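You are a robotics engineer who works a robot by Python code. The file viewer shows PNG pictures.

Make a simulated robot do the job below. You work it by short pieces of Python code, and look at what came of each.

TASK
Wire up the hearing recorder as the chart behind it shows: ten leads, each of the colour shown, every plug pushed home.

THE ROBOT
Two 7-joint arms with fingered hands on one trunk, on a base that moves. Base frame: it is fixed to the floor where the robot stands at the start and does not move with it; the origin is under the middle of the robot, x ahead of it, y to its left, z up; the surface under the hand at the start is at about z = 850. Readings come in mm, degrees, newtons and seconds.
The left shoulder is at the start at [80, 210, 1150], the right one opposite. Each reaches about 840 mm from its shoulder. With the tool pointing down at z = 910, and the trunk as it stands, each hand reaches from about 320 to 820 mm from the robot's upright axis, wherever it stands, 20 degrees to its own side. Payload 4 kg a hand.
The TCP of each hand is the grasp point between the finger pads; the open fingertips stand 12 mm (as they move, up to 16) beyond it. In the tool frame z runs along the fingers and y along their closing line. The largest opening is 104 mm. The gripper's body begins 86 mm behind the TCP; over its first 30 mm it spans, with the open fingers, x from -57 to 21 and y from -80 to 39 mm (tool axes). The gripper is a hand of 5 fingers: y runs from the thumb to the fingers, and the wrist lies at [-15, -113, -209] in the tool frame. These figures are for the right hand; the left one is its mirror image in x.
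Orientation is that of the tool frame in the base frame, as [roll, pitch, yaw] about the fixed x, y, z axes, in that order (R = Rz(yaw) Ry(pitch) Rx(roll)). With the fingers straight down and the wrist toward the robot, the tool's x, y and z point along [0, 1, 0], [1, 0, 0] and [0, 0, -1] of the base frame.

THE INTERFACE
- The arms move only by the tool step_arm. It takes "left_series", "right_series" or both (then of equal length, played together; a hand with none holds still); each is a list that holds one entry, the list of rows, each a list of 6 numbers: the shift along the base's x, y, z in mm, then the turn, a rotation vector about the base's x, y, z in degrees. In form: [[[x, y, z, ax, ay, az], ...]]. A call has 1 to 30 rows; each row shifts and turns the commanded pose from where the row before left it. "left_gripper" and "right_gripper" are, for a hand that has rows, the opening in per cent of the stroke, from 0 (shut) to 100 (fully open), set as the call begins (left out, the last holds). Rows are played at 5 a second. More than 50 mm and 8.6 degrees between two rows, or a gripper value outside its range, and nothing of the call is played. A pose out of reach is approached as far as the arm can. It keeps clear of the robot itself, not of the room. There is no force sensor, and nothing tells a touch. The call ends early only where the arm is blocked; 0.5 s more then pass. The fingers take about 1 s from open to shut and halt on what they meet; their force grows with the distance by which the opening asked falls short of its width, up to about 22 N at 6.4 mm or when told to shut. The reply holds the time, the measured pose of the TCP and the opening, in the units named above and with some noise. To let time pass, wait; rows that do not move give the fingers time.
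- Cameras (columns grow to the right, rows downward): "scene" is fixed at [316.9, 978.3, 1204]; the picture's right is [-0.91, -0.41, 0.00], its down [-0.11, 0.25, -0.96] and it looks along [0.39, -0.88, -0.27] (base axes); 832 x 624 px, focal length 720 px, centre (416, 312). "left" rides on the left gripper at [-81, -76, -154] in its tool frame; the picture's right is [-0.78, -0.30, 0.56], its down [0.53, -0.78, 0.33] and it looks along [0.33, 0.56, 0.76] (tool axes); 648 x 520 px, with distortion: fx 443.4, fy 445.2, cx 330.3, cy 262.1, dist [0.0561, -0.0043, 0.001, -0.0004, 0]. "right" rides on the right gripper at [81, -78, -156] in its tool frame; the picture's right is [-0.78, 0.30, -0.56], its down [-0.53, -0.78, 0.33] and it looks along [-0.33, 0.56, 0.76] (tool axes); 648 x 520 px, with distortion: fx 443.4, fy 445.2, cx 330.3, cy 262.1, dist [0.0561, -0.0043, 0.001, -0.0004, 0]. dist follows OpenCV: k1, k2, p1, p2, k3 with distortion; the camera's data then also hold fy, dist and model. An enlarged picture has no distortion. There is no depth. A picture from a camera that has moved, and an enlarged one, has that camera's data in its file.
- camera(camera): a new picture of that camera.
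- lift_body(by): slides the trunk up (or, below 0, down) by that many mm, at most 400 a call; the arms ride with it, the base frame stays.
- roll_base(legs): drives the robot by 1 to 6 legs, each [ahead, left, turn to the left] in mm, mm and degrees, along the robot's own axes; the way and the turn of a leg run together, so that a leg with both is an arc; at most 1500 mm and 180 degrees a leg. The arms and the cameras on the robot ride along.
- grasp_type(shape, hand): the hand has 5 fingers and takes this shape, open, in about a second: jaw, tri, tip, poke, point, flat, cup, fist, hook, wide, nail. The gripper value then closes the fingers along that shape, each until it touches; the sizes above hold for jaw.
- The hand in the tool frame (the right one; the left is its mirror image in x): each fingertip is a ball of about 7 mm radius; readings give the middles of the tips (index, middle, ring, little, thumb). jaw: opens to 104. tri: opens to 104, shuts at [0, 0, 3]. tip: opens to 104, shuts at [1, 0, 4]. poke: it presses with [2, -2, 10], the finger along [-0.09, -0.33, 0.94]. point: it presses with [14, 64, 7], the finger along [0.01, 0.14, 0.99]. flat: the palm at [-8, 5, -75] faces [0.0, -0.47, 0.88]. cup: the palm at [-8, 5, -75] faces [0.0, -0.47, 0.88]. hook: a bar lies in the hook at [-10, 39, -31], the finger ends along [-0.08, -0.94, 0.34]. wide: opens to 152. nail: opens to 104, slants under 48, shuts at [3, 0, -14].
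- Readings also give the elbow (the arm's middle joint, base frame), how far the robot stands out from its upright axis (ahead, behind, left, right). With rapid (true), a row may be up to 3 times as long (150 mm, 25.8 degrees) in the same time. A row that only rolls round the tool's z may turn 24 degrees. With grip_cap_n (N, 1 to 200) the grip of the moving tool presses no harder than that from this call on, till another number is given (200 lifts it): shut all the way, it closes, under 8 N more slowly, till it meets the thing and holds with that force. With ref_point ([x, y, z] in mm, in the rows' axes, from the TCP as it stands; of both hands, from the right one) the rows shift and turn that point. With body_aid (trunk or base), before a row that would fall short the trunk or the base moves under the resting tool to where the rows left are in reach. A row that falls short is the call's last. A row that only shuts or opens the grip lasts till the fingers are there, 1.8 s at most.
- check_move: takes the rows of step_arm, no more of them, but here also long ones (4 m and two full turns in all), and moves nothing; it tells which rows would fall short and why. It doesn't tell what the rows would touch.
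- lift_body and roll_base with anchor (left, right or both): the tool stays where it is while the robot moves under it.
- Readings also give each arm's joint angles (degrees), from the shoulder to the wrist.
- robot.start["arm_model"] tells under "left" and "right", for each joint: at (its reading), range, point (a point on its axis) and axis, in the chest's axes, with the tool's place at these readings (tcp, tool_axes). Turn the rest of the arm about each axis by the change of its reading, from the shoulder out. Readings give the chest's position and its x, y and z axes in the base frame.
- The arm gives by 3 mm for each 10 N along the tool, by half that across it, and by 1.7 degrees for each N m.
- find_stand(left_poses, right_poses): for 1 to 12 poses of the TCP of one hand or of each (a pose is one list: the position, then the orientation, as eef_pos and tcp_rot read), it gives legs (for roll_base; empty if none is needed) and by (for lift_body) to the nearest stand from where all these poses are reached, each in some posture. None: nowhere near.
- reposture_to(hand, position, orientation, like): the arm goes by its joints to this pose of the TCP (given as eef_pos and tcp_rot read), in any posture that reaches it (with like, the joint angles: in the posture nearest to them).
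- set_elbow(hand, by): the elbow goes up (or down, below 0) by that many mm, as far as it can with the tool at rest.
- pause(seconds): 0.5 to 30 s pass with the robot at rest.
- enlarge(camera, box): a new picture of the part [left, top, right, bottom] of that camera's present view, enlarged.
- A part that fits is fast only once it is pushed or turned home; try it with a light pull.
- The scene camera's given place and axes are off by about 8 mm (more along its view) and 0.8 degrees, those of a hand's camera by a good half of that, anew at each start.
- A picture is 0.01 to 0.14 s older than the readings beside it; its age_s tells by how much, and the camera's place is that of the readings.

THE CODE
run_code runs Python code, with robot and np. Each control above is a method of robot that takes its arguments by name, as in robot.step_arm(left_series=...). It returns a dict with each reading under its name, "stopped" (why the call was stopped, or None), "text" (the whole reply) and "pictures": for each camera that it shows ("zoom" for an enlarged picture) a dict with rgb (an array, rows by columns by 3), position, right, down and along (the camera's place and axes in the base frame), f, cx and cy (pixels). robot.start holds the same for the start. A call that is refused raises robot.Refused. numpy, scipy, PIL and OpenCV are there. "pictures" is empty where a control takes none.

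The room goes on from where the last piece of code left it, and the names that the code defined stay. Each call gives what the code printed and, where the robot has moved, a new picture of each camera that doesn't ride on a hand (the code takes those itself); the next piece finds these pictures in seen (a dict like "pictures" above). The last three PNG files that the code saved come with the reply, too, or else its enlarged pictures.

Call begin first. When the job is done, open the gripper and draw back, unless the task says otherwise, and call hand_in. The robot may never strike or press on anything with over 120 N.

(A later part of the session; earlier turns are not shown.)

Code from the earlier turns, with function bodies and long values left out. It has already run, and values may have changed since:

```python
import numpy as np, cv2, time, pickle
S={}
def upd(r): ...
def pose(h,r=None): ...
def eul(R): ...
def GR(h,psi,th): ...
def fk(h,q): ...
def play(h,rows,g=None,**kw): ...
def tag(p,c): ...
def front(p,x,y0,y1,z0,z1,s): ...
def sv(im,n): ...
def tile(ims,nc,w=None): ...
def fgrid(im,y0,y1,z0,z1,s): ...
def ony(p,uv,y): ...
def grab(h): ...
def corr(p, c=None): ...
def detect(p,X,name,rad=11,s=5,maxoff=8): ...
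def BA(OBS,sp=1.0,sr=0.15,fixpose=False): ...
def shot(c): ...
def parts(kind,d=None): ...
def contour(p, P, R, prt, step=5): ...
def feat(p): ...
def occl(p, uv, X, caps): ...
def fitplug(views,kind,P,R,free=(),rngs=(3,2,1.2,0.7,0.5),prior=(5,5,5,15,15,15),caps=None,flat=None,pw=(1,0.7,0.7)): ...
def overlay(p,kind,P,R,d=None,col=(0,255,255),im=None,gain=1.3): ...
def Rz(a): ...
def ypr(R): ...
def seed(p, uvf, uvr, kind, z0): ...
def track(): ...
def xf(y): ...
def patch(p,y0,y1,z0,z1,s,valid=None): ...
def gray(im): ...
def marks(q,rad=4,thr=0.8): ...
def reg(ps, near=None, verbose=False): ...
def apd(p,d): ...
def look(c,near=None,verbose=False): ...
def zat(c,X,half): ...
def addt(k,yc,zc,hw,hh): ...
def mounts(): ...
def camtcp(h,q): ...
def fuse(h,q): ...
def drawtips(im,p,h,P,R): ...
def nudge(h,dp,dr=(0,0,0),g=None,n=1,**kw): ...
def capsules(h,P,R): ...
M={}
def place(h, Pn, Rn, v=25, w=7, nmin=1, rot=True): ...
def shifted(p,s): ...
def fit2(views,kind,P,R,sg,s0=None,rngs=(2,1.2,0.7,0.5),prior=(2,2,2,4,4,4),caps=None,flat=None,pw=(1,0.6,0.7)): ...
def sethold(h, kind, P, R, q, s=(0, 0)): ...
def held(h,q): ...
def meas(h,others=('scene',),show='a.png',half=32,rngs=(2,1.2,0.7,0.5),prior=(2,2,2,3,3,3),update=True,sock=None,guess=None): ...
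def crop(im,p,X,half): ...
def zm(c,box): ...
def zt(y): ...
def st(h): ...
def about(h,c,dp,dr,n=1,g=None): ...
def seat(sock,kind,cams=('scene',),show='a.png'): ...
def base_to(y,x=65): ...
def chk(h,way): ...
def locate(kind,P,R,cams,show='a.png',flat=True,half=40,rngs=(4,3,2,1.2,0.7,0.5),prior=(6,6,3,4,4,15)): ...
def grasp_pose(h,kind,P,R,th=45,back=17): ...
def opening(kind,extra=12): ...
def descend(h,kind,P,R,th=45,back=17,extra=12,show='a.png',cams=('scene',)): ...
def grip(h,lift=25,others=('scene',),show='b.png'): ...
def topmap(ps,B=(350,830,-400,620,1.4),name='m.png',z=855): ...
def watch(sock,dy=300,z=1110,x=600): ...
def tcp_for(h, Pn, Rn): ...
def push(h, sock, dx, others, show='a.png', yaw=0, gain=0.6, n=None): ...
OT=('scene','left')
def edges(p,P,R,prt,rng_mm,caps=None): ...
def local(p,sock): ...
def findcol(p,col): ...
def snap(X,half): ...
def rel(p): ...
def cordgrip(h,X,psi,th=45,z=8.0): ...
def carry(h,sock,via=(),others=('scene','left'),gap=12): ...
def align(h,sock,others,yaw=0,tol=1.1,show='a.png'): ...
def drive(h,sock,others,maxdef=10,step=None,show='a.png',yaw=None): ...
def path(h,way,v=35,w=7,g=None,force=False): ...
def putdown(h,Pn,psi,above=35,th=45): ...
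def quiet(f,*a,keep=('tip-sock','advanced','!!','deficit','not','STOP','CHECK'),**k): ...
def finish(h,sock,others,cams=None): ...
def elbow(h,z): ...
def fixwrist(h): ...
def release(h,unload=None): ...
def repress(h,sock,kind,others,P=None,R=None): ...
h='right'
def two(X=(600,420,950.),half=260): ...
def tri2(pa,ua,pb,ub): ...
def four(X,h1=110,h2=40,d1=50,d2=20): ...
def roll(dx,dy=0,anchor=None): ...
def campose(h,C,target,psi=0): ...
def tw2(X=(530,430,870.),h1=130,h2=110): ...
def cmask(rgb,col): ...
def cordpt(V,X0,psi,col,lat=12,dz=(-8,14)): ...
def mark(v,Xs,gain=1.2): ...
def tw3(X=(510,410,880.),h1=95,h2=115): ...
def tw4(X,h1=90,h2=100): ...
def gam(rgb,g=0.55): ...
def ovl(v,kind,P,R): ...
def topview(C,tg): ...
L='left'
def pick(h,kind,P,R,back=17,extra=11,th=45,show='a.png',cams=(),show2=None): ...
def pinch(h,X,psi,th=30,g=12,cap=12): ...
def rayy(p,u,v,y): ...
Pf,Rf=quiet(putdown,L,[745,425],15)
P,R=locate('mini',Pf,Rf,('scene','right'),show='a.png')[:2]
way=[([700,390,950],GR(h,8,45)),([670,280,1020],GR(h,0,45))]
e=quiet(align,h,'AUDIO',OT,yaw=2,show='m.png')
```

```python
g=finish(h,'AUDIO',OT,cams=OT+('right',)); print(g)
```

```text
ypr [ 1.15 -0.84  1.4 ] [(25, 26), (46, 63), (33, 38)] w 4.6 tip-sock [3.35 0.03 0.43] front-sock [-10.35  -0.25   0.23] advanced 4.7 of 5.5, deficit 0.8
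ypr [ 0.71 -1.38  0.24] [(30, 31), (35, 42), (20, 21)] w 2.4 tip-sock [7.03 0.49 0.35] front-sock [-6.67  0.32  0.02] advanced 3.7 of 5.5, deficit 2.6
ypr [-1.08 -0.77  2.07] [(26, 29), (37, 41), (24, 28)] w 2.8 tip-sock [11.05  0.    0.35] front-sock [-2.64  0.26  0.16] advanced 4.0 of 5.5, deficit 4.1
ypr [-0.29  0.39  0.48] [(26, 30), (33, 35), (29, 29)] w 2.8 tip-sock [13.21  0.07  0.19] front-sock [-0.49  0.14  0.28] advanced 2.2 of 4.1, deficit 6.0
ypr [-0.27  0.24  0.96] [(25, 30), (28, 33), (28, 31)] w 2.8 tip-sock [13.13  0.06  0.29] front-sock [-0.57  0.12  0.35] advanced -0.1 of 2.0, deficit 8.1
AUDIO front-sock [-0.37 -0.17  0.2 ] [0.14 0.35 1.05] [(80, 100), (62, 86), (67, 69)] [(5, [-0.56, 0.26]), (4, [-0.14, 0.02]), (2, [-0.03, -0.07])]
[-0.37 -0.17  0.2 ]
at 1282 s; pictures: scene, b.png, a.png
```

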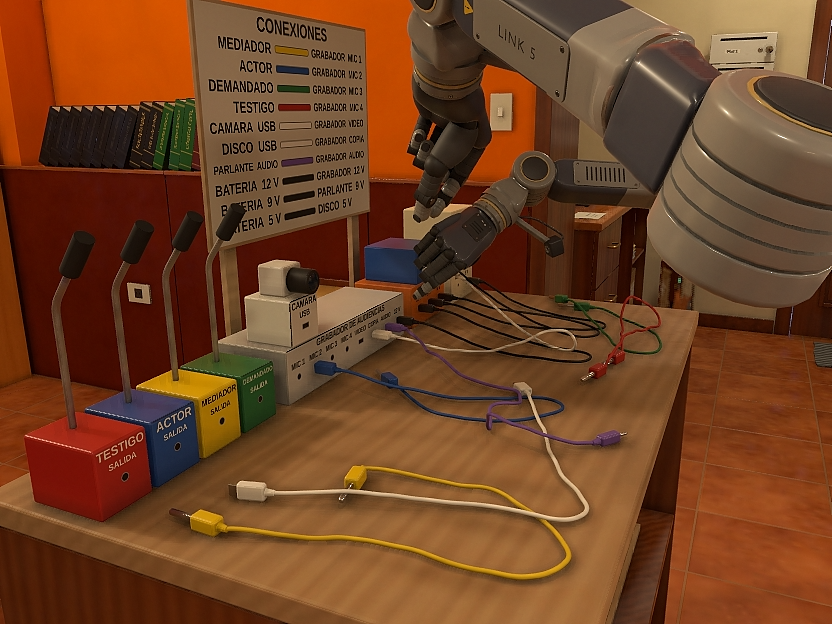

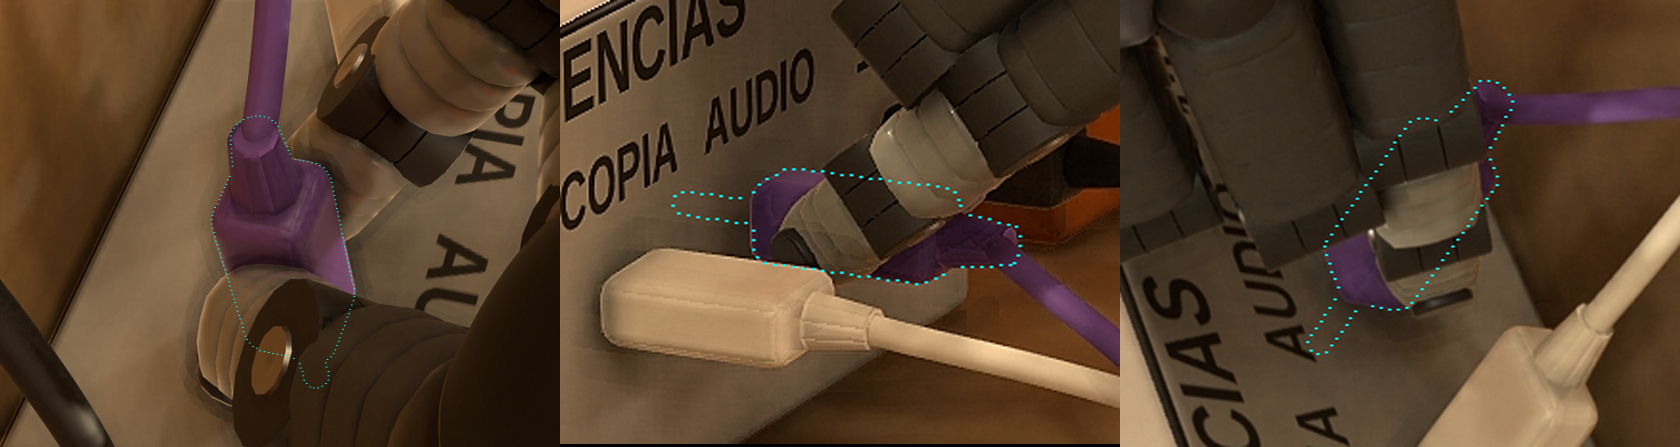

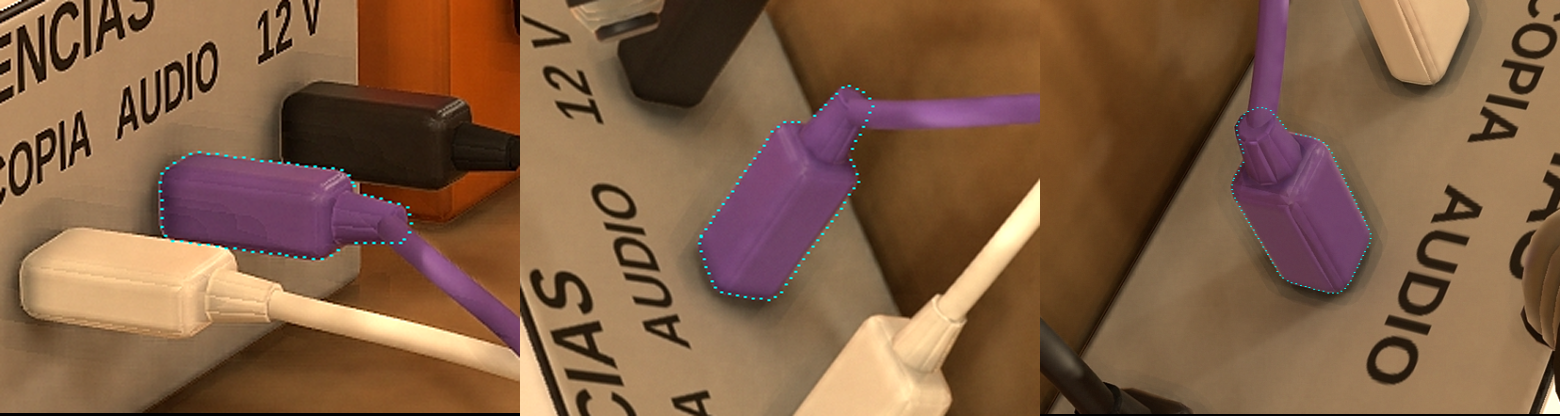

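```python
path(h,[([640,-60,1050],GR(h,0,45))])
c=topview([470,300,1220],[500,230,852]); topmap([c,look('scene')],B=(360,800,20,460,2))
P,R=locate('mini',np.array([412,240,856.5]),Rz(-135),('scene','left'),show='a.png',prior=(12,12,3,4,4,25),rngs=(8,6,4,3,2,1.2,0.7,0.5))[:2]
```

```text
right at [ 641.4  -58.2 1050.3] err [1.4 1.8 0.3] [-0.07 -0.    0.03] elbow [269.2, -341.6, 1119.3] q [ 59.  77. -73.  95.  93. -54. -77.]
left at [ 500.3  293.8 1020.6] err [ 0.55 -1.64  1.29] [ 0.34 -0.18  0.11] elbow [373.7, 527.8, 1206.1] q [  35.   93.  -82.   78.  111. -100.  -40.]
plug [418.38 231.93 857.69] [-126.47   -0.37   -1.01] [(110, 114), (75, 99)] sh [-0.07 -0.15  0.78 -0.06] above table 1.02
at 1286 s; pictures: scene, m.png, a.png
```

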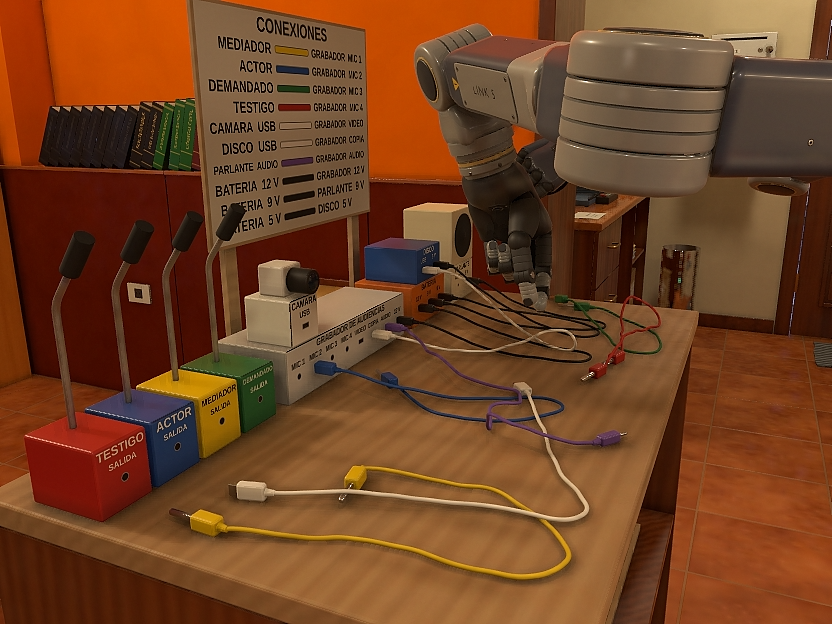

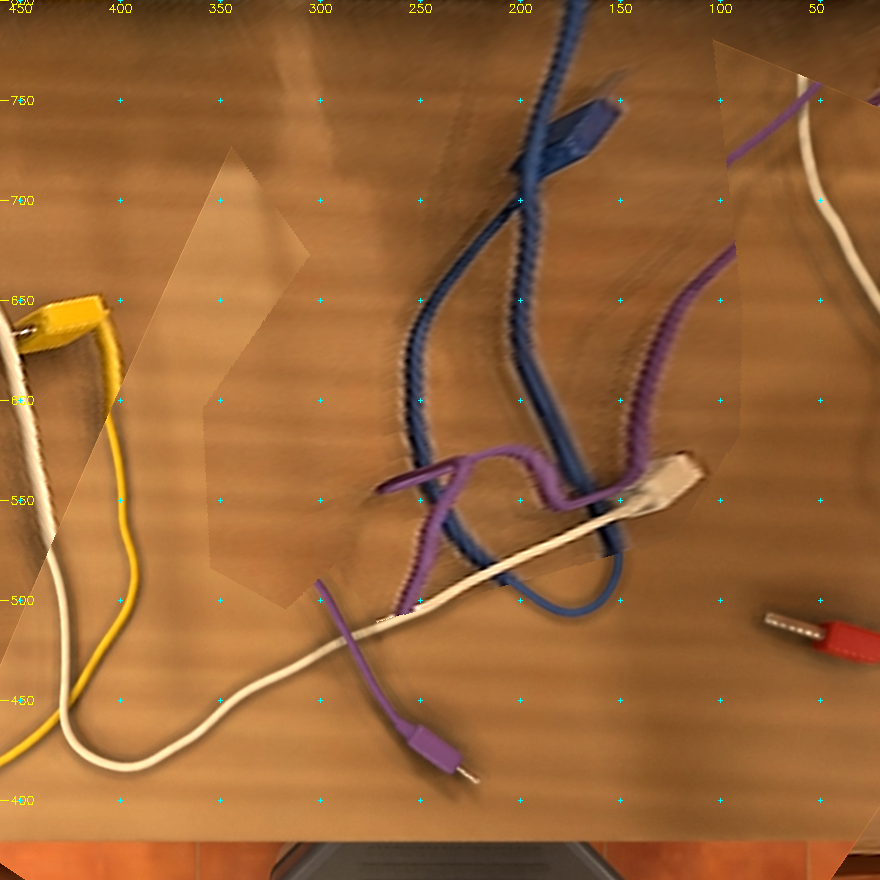

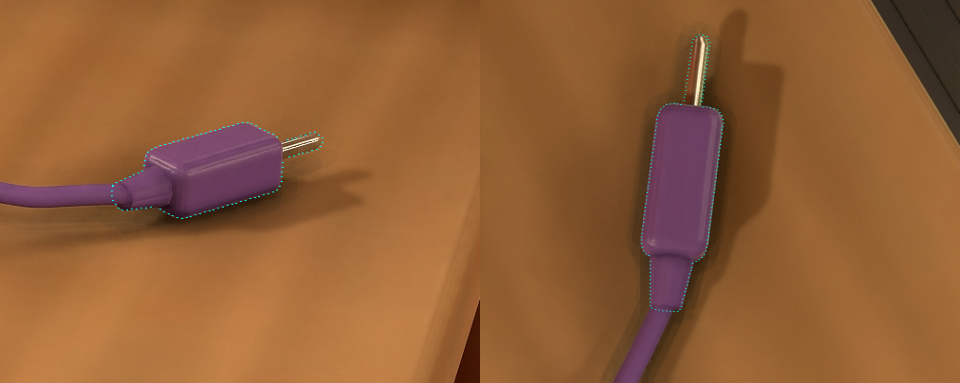

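```python
Pn,Rn=P.copy(),R.copy()
path(L,[([520,480,1130],GR(L,0,25)),([560,640,1130],GR(L,0,25))])
T,G=grasp_pose(h,'mini',Pn,Rn,45,17)
way=[([540,100,1050],GR(h,-50,45)),(T+[0,0,110],G),(T,G)]
print(chk(h,way))
print(robot.find_stand(right_poses=[list(T)+list(eul(G)),list(T+[0,0,110])+list(eul(G))])['text'][:400])
```

```text
left at [ 560.1  641.6 1129.3] err [ 0.1  1.6 -0.7] [-0.18 -0.2  -0.28] elbow [245.1, 618.8, 1198.4] q [  66.   94.  -55.   36.  110. -110. -114.]
True
legs: [[0.0, 150.0, 0.0]]
by: 0.0
at 1289 s; pictures: scene
```

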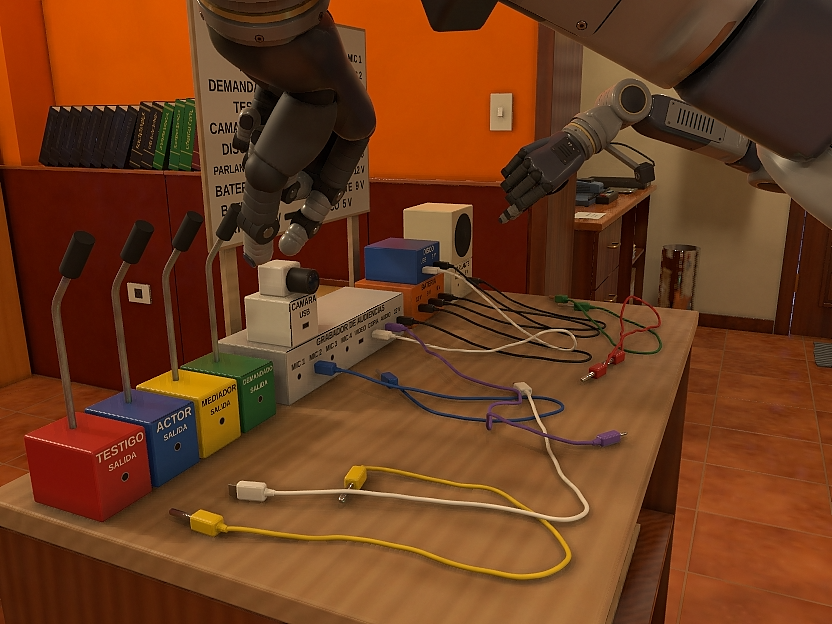

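```python
path(L,[([540,540,1150],GR(L,0,25))])
base_to(280,40)
way=[([540,150,1060],GR(h,-50,45)),(T+[15,20,120],G)]
print(chk(h,way)); path(h,way,g=20)
P,R=locate('mini',Pn,Rn,('scene','right'),show='a.png')[:2]
print(S['right_elbow'],chk(h,[(T,G)]))
```

```text
left at [ 539.   539.9 1150.8] err [-1.  -0.1  0.8] [ 0.18  0.1  -0.02] elbow [216.5, 628.7, 1178.4] q [  73.   92.  -54.   67.  117. -102.  -91.]
base [39.3, 281.5, -0.1] None
True
right at [444.3 266.9 976.6] err [-2.47  0.73 -3.38] [-0.16  0.12 -0.03] elbow [385.6, 180.9, 1279.8] q [ -26.  105. -129.   64.  102. -115.   97.]
plug [418.16 232.07 857.61] [-125.69    0.08   -1.22] [(108, 115), (101, 102)] sh [-0.4  -0.3  -0.07  1.44] above table 0.95
[385.6, 180.9, 1279.8] True
at 1296 s; pictures: scene, a.png
```

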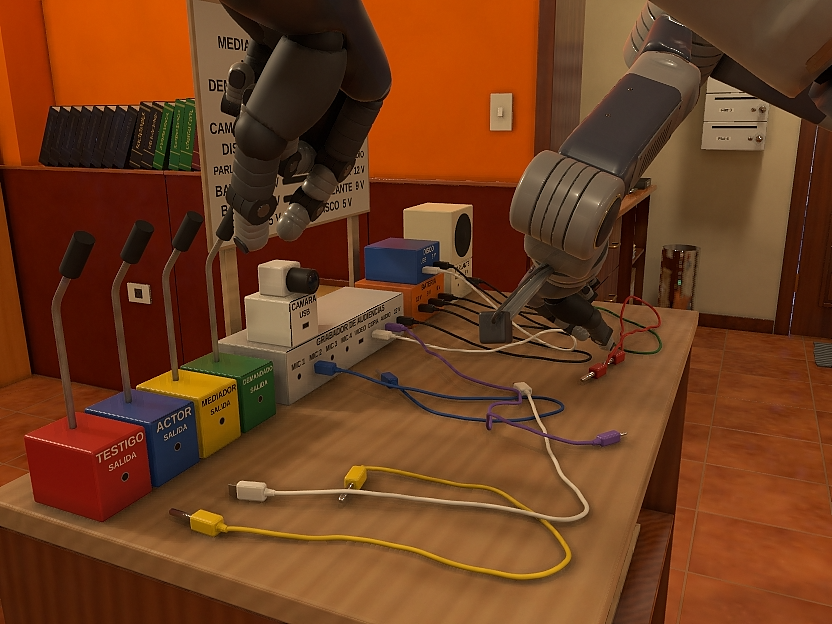

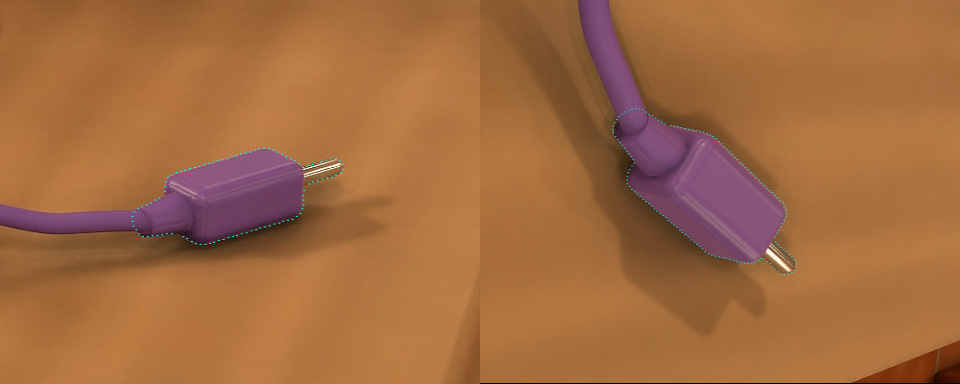

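```python
quiet(pick,h,'mini',P,R,show=None,back=17,extra=9)
way=[([470,255,980],GR(h,-110,45)),([540,230,1120],GR(h,-60,45)),([600,140,1220],GR(h,-10,45))]
print(chk(h,way)); path(h,way,v=22)
quiet(meas,h,(),show='a.png',prior=(3,3,3,6,6,6),rngs=(3,2,1.2,0.7,0.5))
```

```text
ypr [-126.32    0.29   -3.25] [(34, 34)] w 8.9
True
right at [ 494.9  245.  1030.5] err [-105.1  105.  -189.5] [  0.18  -0.05 -81.26] elbow [391.4, 112.2, 1319.6] q [ -12.  114. -117.   88.   78. -106.   77.]
ypr [-94.58  -1.78  -0.38] [(27, 27)] w 7.1
at 1306 s; pictures: scene, a.png
```

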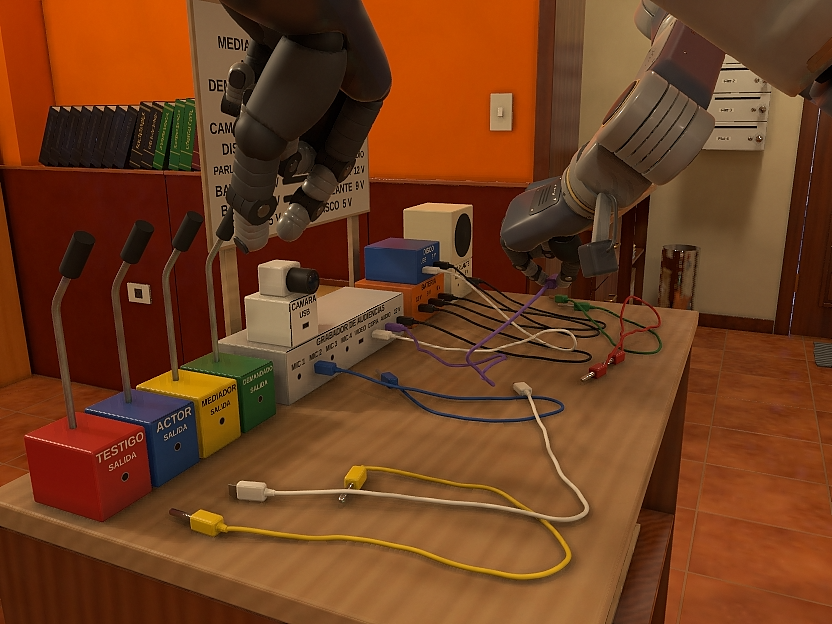

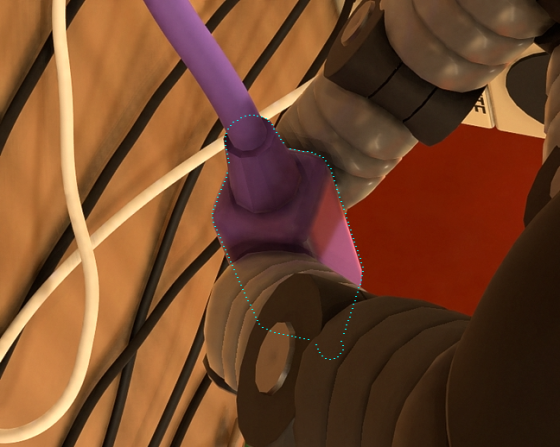

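```python
print({k:S[k] for k in S if k not in('pictures','text') and not k.startswith('left')})
for way in ([([560,200,1050],GR(h,-50,45)),([620,130,1100],GR(h,-10,45))],[([540,200,1040],GR(h,-60,45))]):
    print(chk(h,way))
```

```text
{'stopped': None, 't': 1305.8, 'right_eef_pos': [494.9, 245.0, 1030.5], 'right_tcp_rot': [179.8, 44.9, 88.6], 'right_gripper_width': 7.1, 'right_shape': 'tip', 'right_fingertips': [[1.3, 10.5, 4.1], [-7.9, -3.2, -57.8], [-25.7, -4.3, -64.6], [-37.2, -5.4, -70.6], [1.8, -11.6, 3.6]], 'right_joint angles': [-11.9, 114.1, -117.1, 88.1, 77.8, -106.4, 76.6], 'right_elbow': [391.4, 112.2, 1319.6], 'trunk travel left (down, up)': [-563.0, 277.0], 'robot x, y, heading': [39.3, 281.5, -0.2], 'stands out': [515.0, 270.0, 576.0, 284.0], 'chest position': [45.3, 285.4, 1188.9], 'chest axes': [[1.0, -0.0046, -0.0026], [0.0046, 1.0, -0.0018], [0.0026, 0.0018, 1.0]], "right joints allow a turn about the tool's z of": [20.0, 0.0], 'taken': '', 'right hand out of reach, approached as far as the arm can': "row 9 (row 9: the arm would meet the robot's body; short by 21.0 mm and 6.0 degrees)", 'cut short': 'leg 1'}
True
True
at 1306 s; pictures: scene
```

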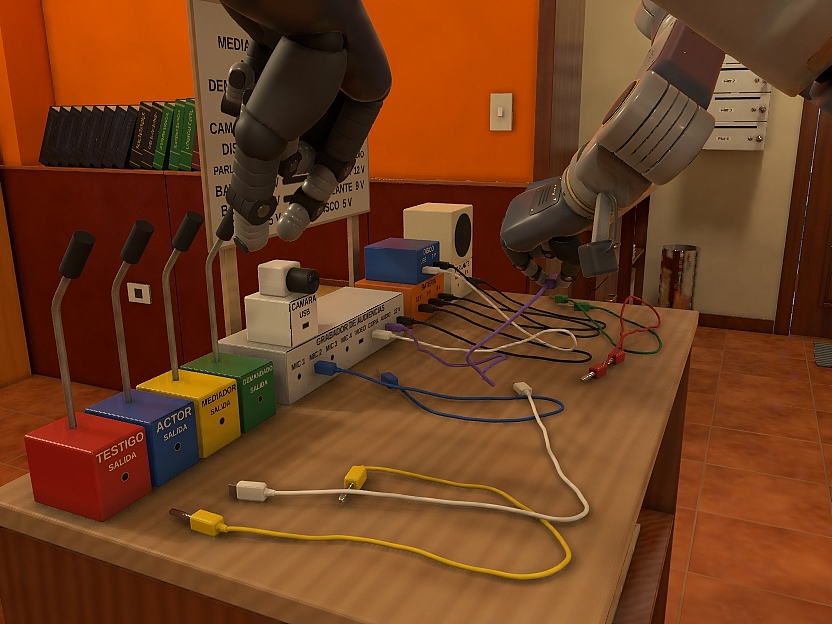

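```python
path(h,[([570,200,1040],GR(h,-60,45))],v=18,w=5)
path(h,[([620,140,1090],GR(h,-15,45))],v=18,w=5)
print(S['right_joint angles'],S['right_elbow'])
quiet(meas,h,(),show='a.png',prior=(3,3,3,6,6,6),rngs=(3,2,1.2,0.7,0.5))
```

```text
right at [ 570.7  199.  1041.1] err [ 0.7 -1.   1.1] [-0.28  0.08  0.49] elbow [385.7, -25.7, 1286.1] q [  16.  109. -102.  104.   51.  -86.   48.]
right at [ 620.5  138.6 1089.8] err [ 0.5 -1.4 -0.2] [ 0.37  0.   -0.05] elbow [278.6, -179.4, 1223.3] q [ 54.  98. -83. 104.  76. -43. -30.]
[53.8, 97.6, -83.3, 103.8, 75.9, -42.7, -30.4] [278.6, -179.4, 1223.3]
ypr [-16.83  -2.32  -3.15] [(27, 27)] w 7.1
at 1310 s; pictures: scene, a.png
```

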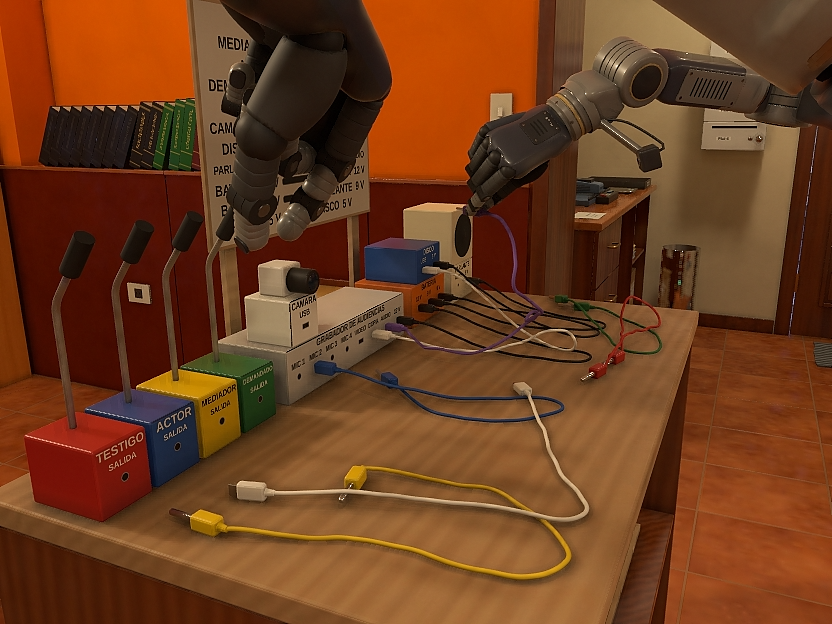

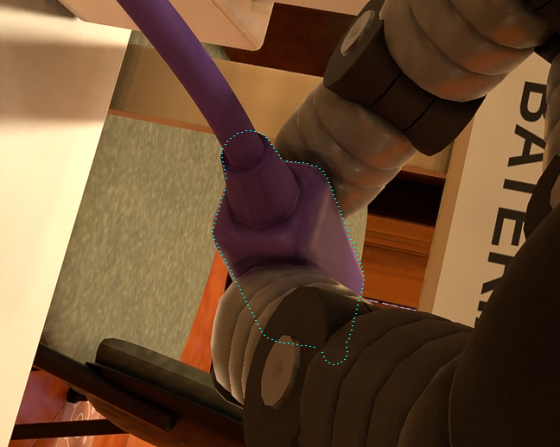

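```python
path(h,[([600,150,1250],GR(h,0,45))],v=22)
base_to(-110,60)
print(pose(h)[0],pose(L)[0])
watch('PAUD')
z=robot.enlarge(camera='scene',box=[360,180,680,420]); sv(gam(z['pictures']['zoom']['rgb'],0.75),'b.png')
```

```text
right at [ 599.7  151.3 1248.8] err [-0.3  1.3 -1.2] [-0.21 -0.1  -0.31] elbow [307.3, -156.2, 1230.9] q [ 47. 101. -53.  88. 100. -71. -58.]
base [59.9, -105.1, -0.3] None
[ 618.4 -236.3 1248.8] [ 544.5  305.7 1149.2]
left at [ 600.3   26.4 1110.4] err [ 0.3  -3.55  0.4 ] [ 0.27  0.2  -0.07] elbow [335.5, 335.5, 1182.5] q [ 48.  92. -65.  89. 105. -73. -56.]
at 1317 s; pictures: scene, b.png
```

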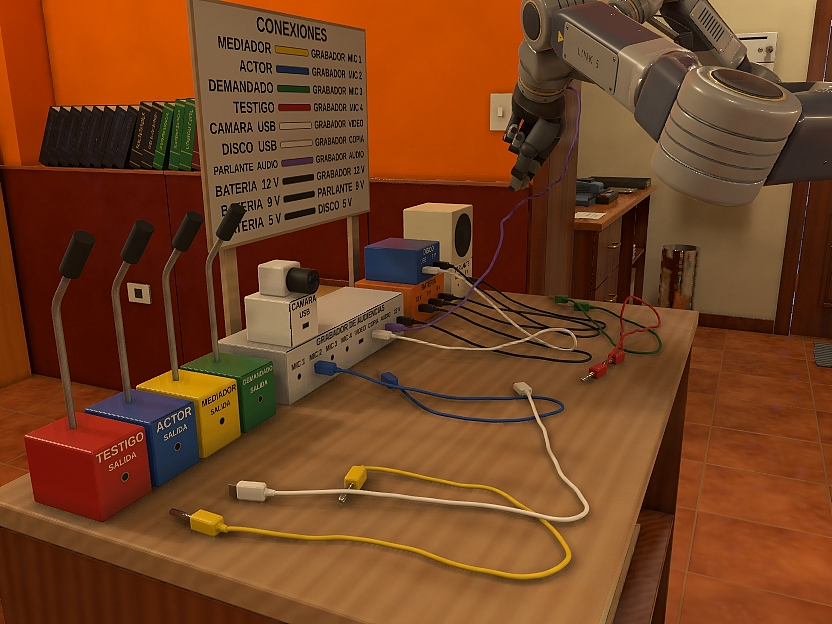

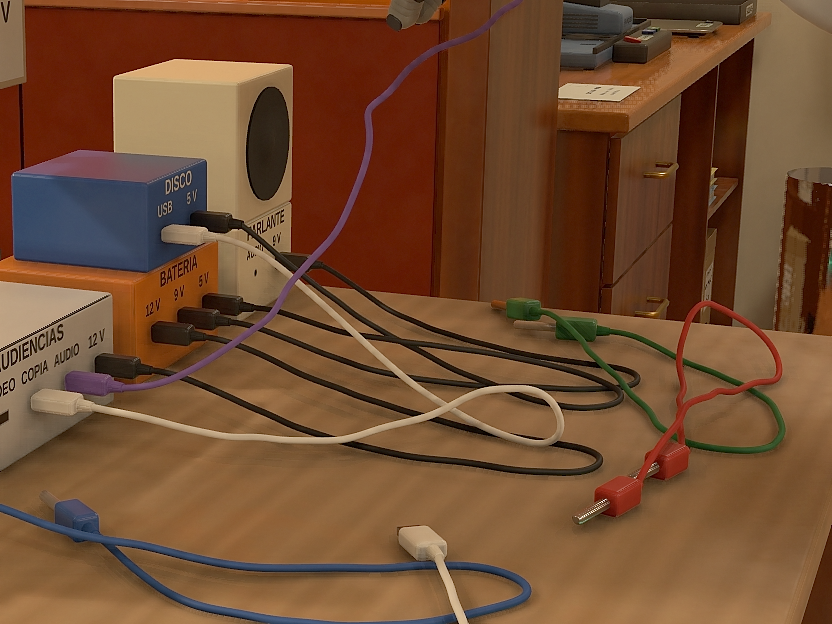

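```python
quiet(meas,h,(),show=None,prior=(3,3,3,6,6,6),rngs=(3,2,1.2,0.7,0.5))
carry(h,'PAUD',via=[([570,-260,1100],None),([620,-268,970],None)])
e=quiet(align,h,'PAUD',OT,yaw=2,show='m.png'); print(e, S['right_tcp_rot'])
sv(gam(look('left')['rgb'],0.8),'a.png')
```

```text
ypr [-3.45 -5.34 -2.32] [(27, 27)] w 7.1
right at [ 758.1 -267.7  888.5] err [-1.12  1.57  0.56] [-0.16  0.15 -0.04] elbow [351.3, -481.0, 1047.3] q [  34.   64.  -68.   52.   98.  -52. -108.]
ypr [ 0.43  4.23 -1.48] [(33, 33), (28, 53), (37, 46)] w 7.1 tip-sock [-14.94  -0.74  -1.6 ] front-sock [-28.6   -0.84  -0.59]
ypr [ 1.83 -0.3   0.45] [(28, 29), (34, 51), (35, 48)] w 7.1 tip-sock [-1.87 -0.98 -0.19] front-sock [-15.56  -1.42  -0.26]
[-1.87 -0.98 -0.19] [175.2, 44.0, -178.8]
at 1323 s; pictures: scene, m.png, a.png
```

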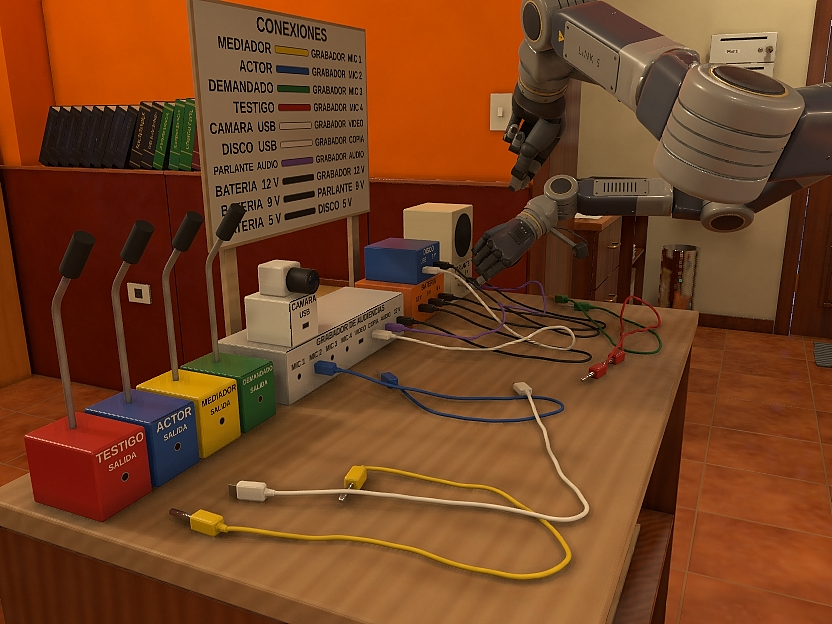

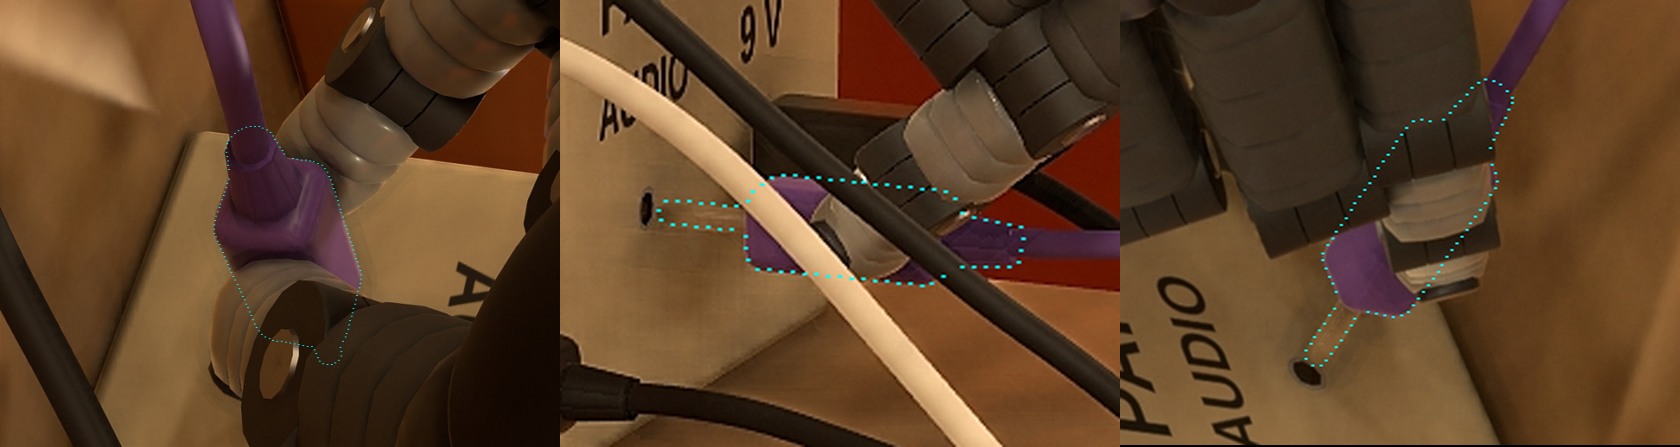

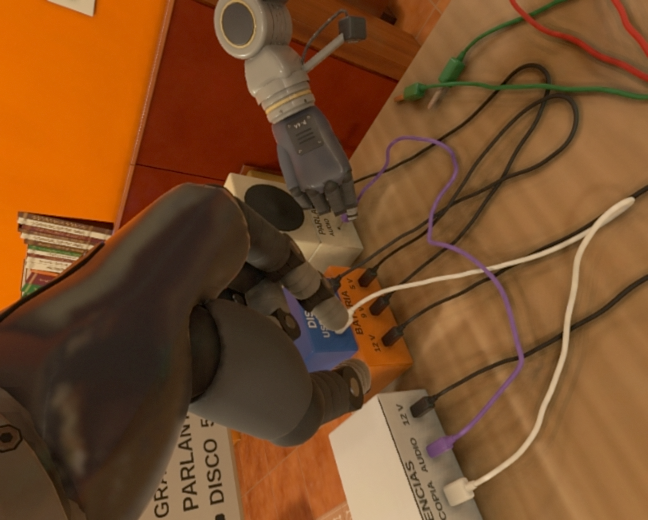

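```python
g=finish(h,'PAUD',OT,cams=OT+('right',)); print(g)
seat('AUDIO','mini',('scene','left'),show='m.png')
```

```text
ypr [ 1.5   0.2  -0.67] [(31, 31), (34, 53), (28, 37)] w 6.5 tip-sock [2.6  0.44 0.57] front-sock [-11.09   0.08   0.62] advanced 4.5 of 5.5, deficit 1.0
ypr [ 0.8  -0.97 -0.49] [(30, 30), (33, 39), (37, 43)] w 8.2 tip-sock [6.71 0.39 0.67] front-sock [-6.98  0.2   0.43] advanced 4.1 of 5.5, deficit 2.4
ypr [-0.27 -0.26  0.22] [(27, 27), (26, 37), (31, 32)] w 7.5 tip-sock [8.87 0.35 0.62] front-sock [-4.83  0.42  0.56] advanced 2.2 of 5.5, deficit 5.8
ypr [ 0.69 -0.24  2.54] [(32, 32), (35, 39), (32, 34)] w 8.0 tip-sock [13.1   0.45  0.59] front-sock [-0.6   0.28  0.53] advanced 4.2 of 5.5, deficit 7.0
ypr [ 0.36 -0.17  2.05] [(30, 30), (34, 38), (40, 42)] w 8.1 tip-sock [13.04  0.33  0.63] front-sock [-0.66  0.24  0.59] advanced -0.1 of 2.1, deficit 9.2
PAUD front-sock [-0.25  0.07  0.2 ] [0.15 0.04 1.53] [(59, 71), (80, 94), (79, 81)] [(1, [-0.43, 0.07]), (4, [-0.16, -0.07]), (1, [-0.02, -0.02])]
[-0.25  0.07  0.2 ]
AUDIO front-sock [-0.57 -0.01  0.35] [0.16 0.36 1.33] [(88, 100), (78, 83)] [(5, [-0.56, 0.25]), (1, [-0.13, -0.09])]
at 1333 s; pictures: scene, b.png, a.png, m.png
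```

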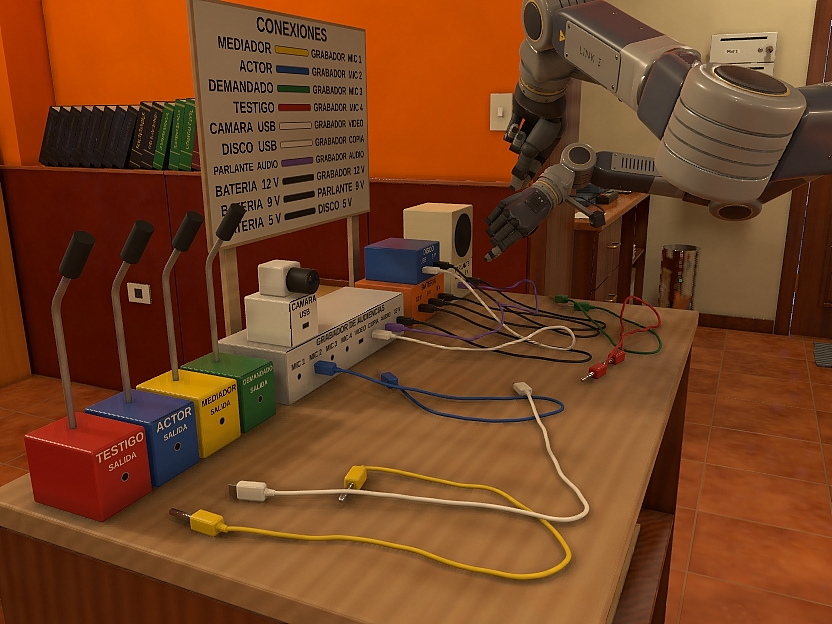

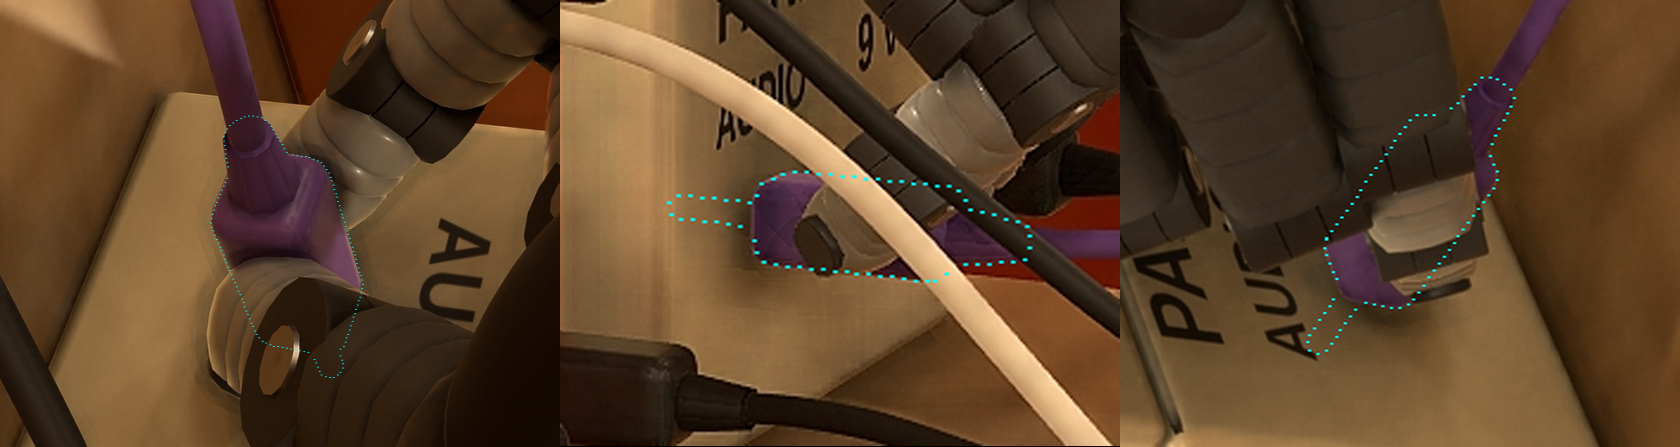

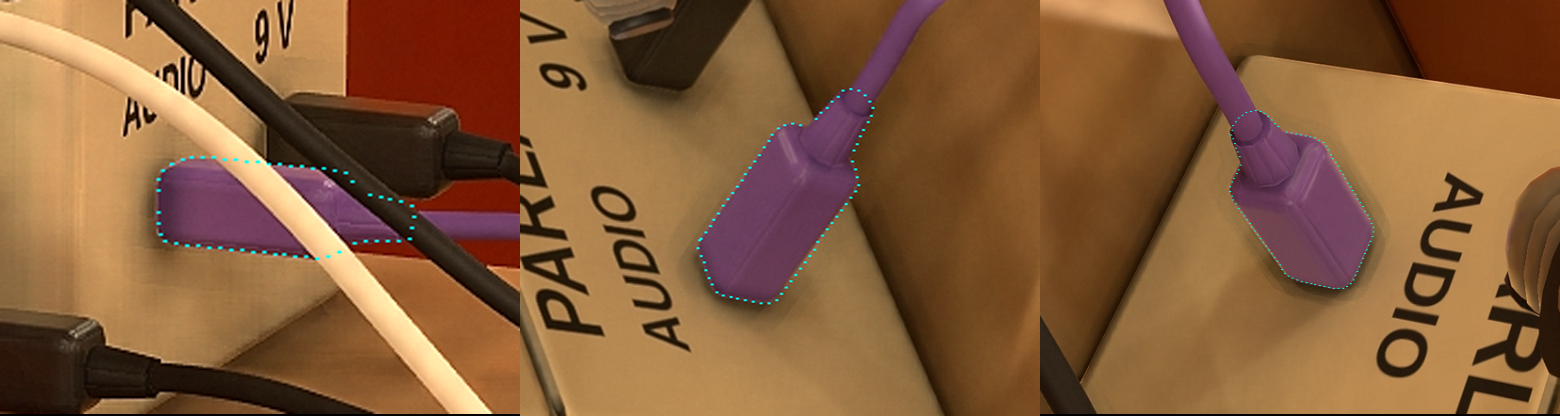

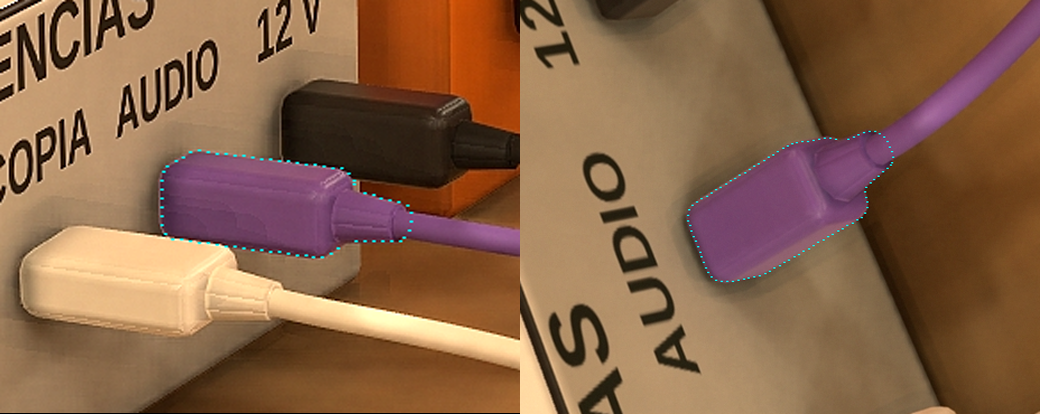

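```python
path(h,[([620,-240,1080],GR(h,0,45))])
base_to(190,60)
watch('VIDEO')
path(h,[([530,165,965],GR(h,-45,45))],g=25)
P,R=locate('usb',np.array([565,130,856.]),Rz(-50),('scene','right','left'),show='a.png')[:2]
print(S['right_elbow'])
```

```text
right at [ 618.1 -241.3 1081.7] err [-1.9 -1.3  1.7] [0.28 0.2  0.18] elbow [301.0, -564.2, 1121.9] q [ 54.  79. -69. 102.  85. -57. -61.]
base [65.6, 188.3, 0.1] None
left at [ 599.4  416.2 1112.5] err [-0.6   1.76  2.5 ] [-0.09 -0.    0.06] elbow [289.4, 655.9, 1170.0] q [ 58.  88. -62.  84. 109. -80. -70.]
right at [528.1 164.4 966.4] err [-1.9 -0.6  1.4] [-0.02 -0.12  0.17] elbow [400.2, -105.4, 1062.7] q [  14.   66.  -89.  113.   11. -100.   25.]
plug [564.22 126.11 855.19] [-52.59   2.39  -1.81] [(60, 68), (74, 77), (86, 94)] sh [-0.23 -0.27 -0.91  0.15  0.78 -0.27] above table -0.88
[400.2, -105.4, 1062.7]
at 1340 s; pictures: scene, a.png
```

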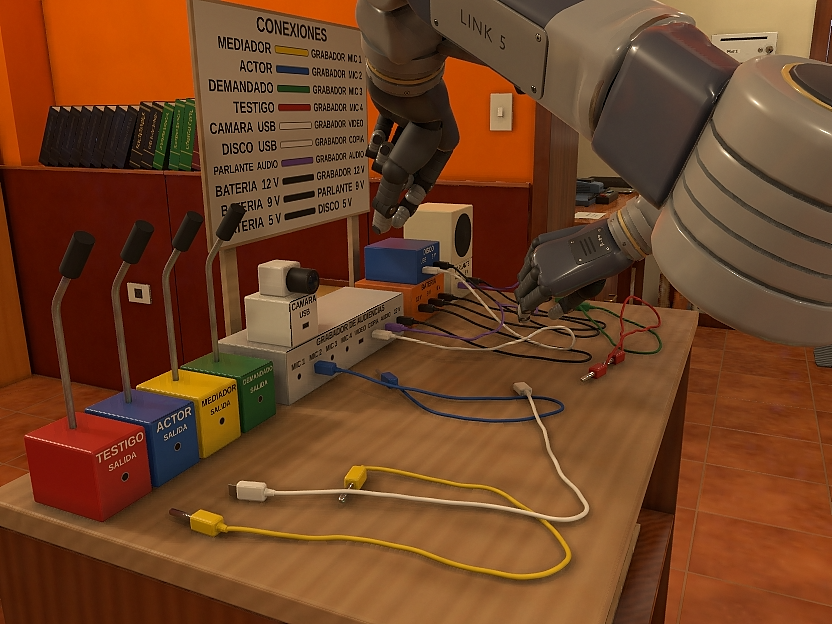

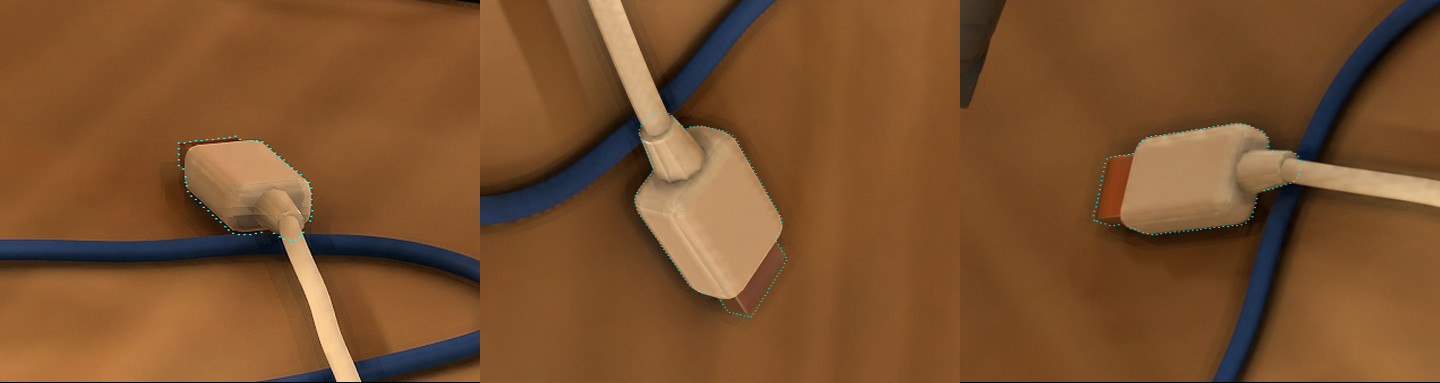

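```python
upd(robot.set_elbow(hand='right',by=60)); print(S['right_elbow'],S['right_joint angles'])
quiet(pick,h,'usb',P,R,show=None,back=17,extra=10)
print(S['right_elbow'])
path(h,[([590,150,960],GR(h,-30,45)),([660,130,970],GR(h,0,45))],v=20)
quiet(meas,h,OT,show=None,prior=(3,3,3,6,6,6),rngs=(3,2,1.2,0.7,0.5))
carry(h,'VIDEO')
e=quiet(align,h,'VIDEO',OT,yaw=2,show='m.png'); print(e, S['right_tcp_rot'])
```

```text
[422.5, -108.9, 1123.8] [13.2, 77.5, -96.5, 113.3, 20.6, -96.9, 36.7]
ypr [-53.01   0.27  -6.36] [(46, 47)] w 8.6
[410.7, -114.0, 1086.0]
right at [658.6 131.2 970.4] err [-1.4  1.2  0.4] [ 0.28 -0.2   0.18] elbow [330.5, -194.3, 1028.3] q [ 38.  59. -71.  93.  61. -52. -62.]
ypr [-5.2  -0.09  0.03] [(33, 37), (44, 63), (30, 32)] w 9.5
right at [770.2 116.4 887.9] err [1.27 0.17 1.19] [-0.12  0.06 -0.08] elbow [371.7, -139.6, 1029.2] q [  23.   60.  -63.   53.   86.  -44. -103.]
ypr [ 1.36 -0.52 -2.12] [(38, 38), (40, 56), (20, 22)] w 10.1 tip-sock [-11.71   1.2   -0.59] front-sock [-21.31   0.97  -0.68]
ypr [ 6.31 -0.37 -4.96] [(36, 40), (51, 69), (32, 52)] w 10.0 tip-sock [-1.92  0.63  0.04] front-sock [-11.46  -0.42  -0.02]
ypr [ 2.72 -0.48  1.4 ] [(40, 40), (39, 57), (33, 50)] w 8.9 tip-sock [-8.02  0.59  1.44] front-sock [-17.61   0.13   1.36]
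ypr [1.21 0.47 1.25] [(34, 41), (50, 62), (33, 50)] w 9.1 tip-sock [-1.78 -0.01 -0.96] front-sock [-11.38  -0.21  -0.88]
[-1.78 -0.01 -0.96] [171.9, 43.5, 175.3]
at 1355 s; pictures: scene, m.png
```

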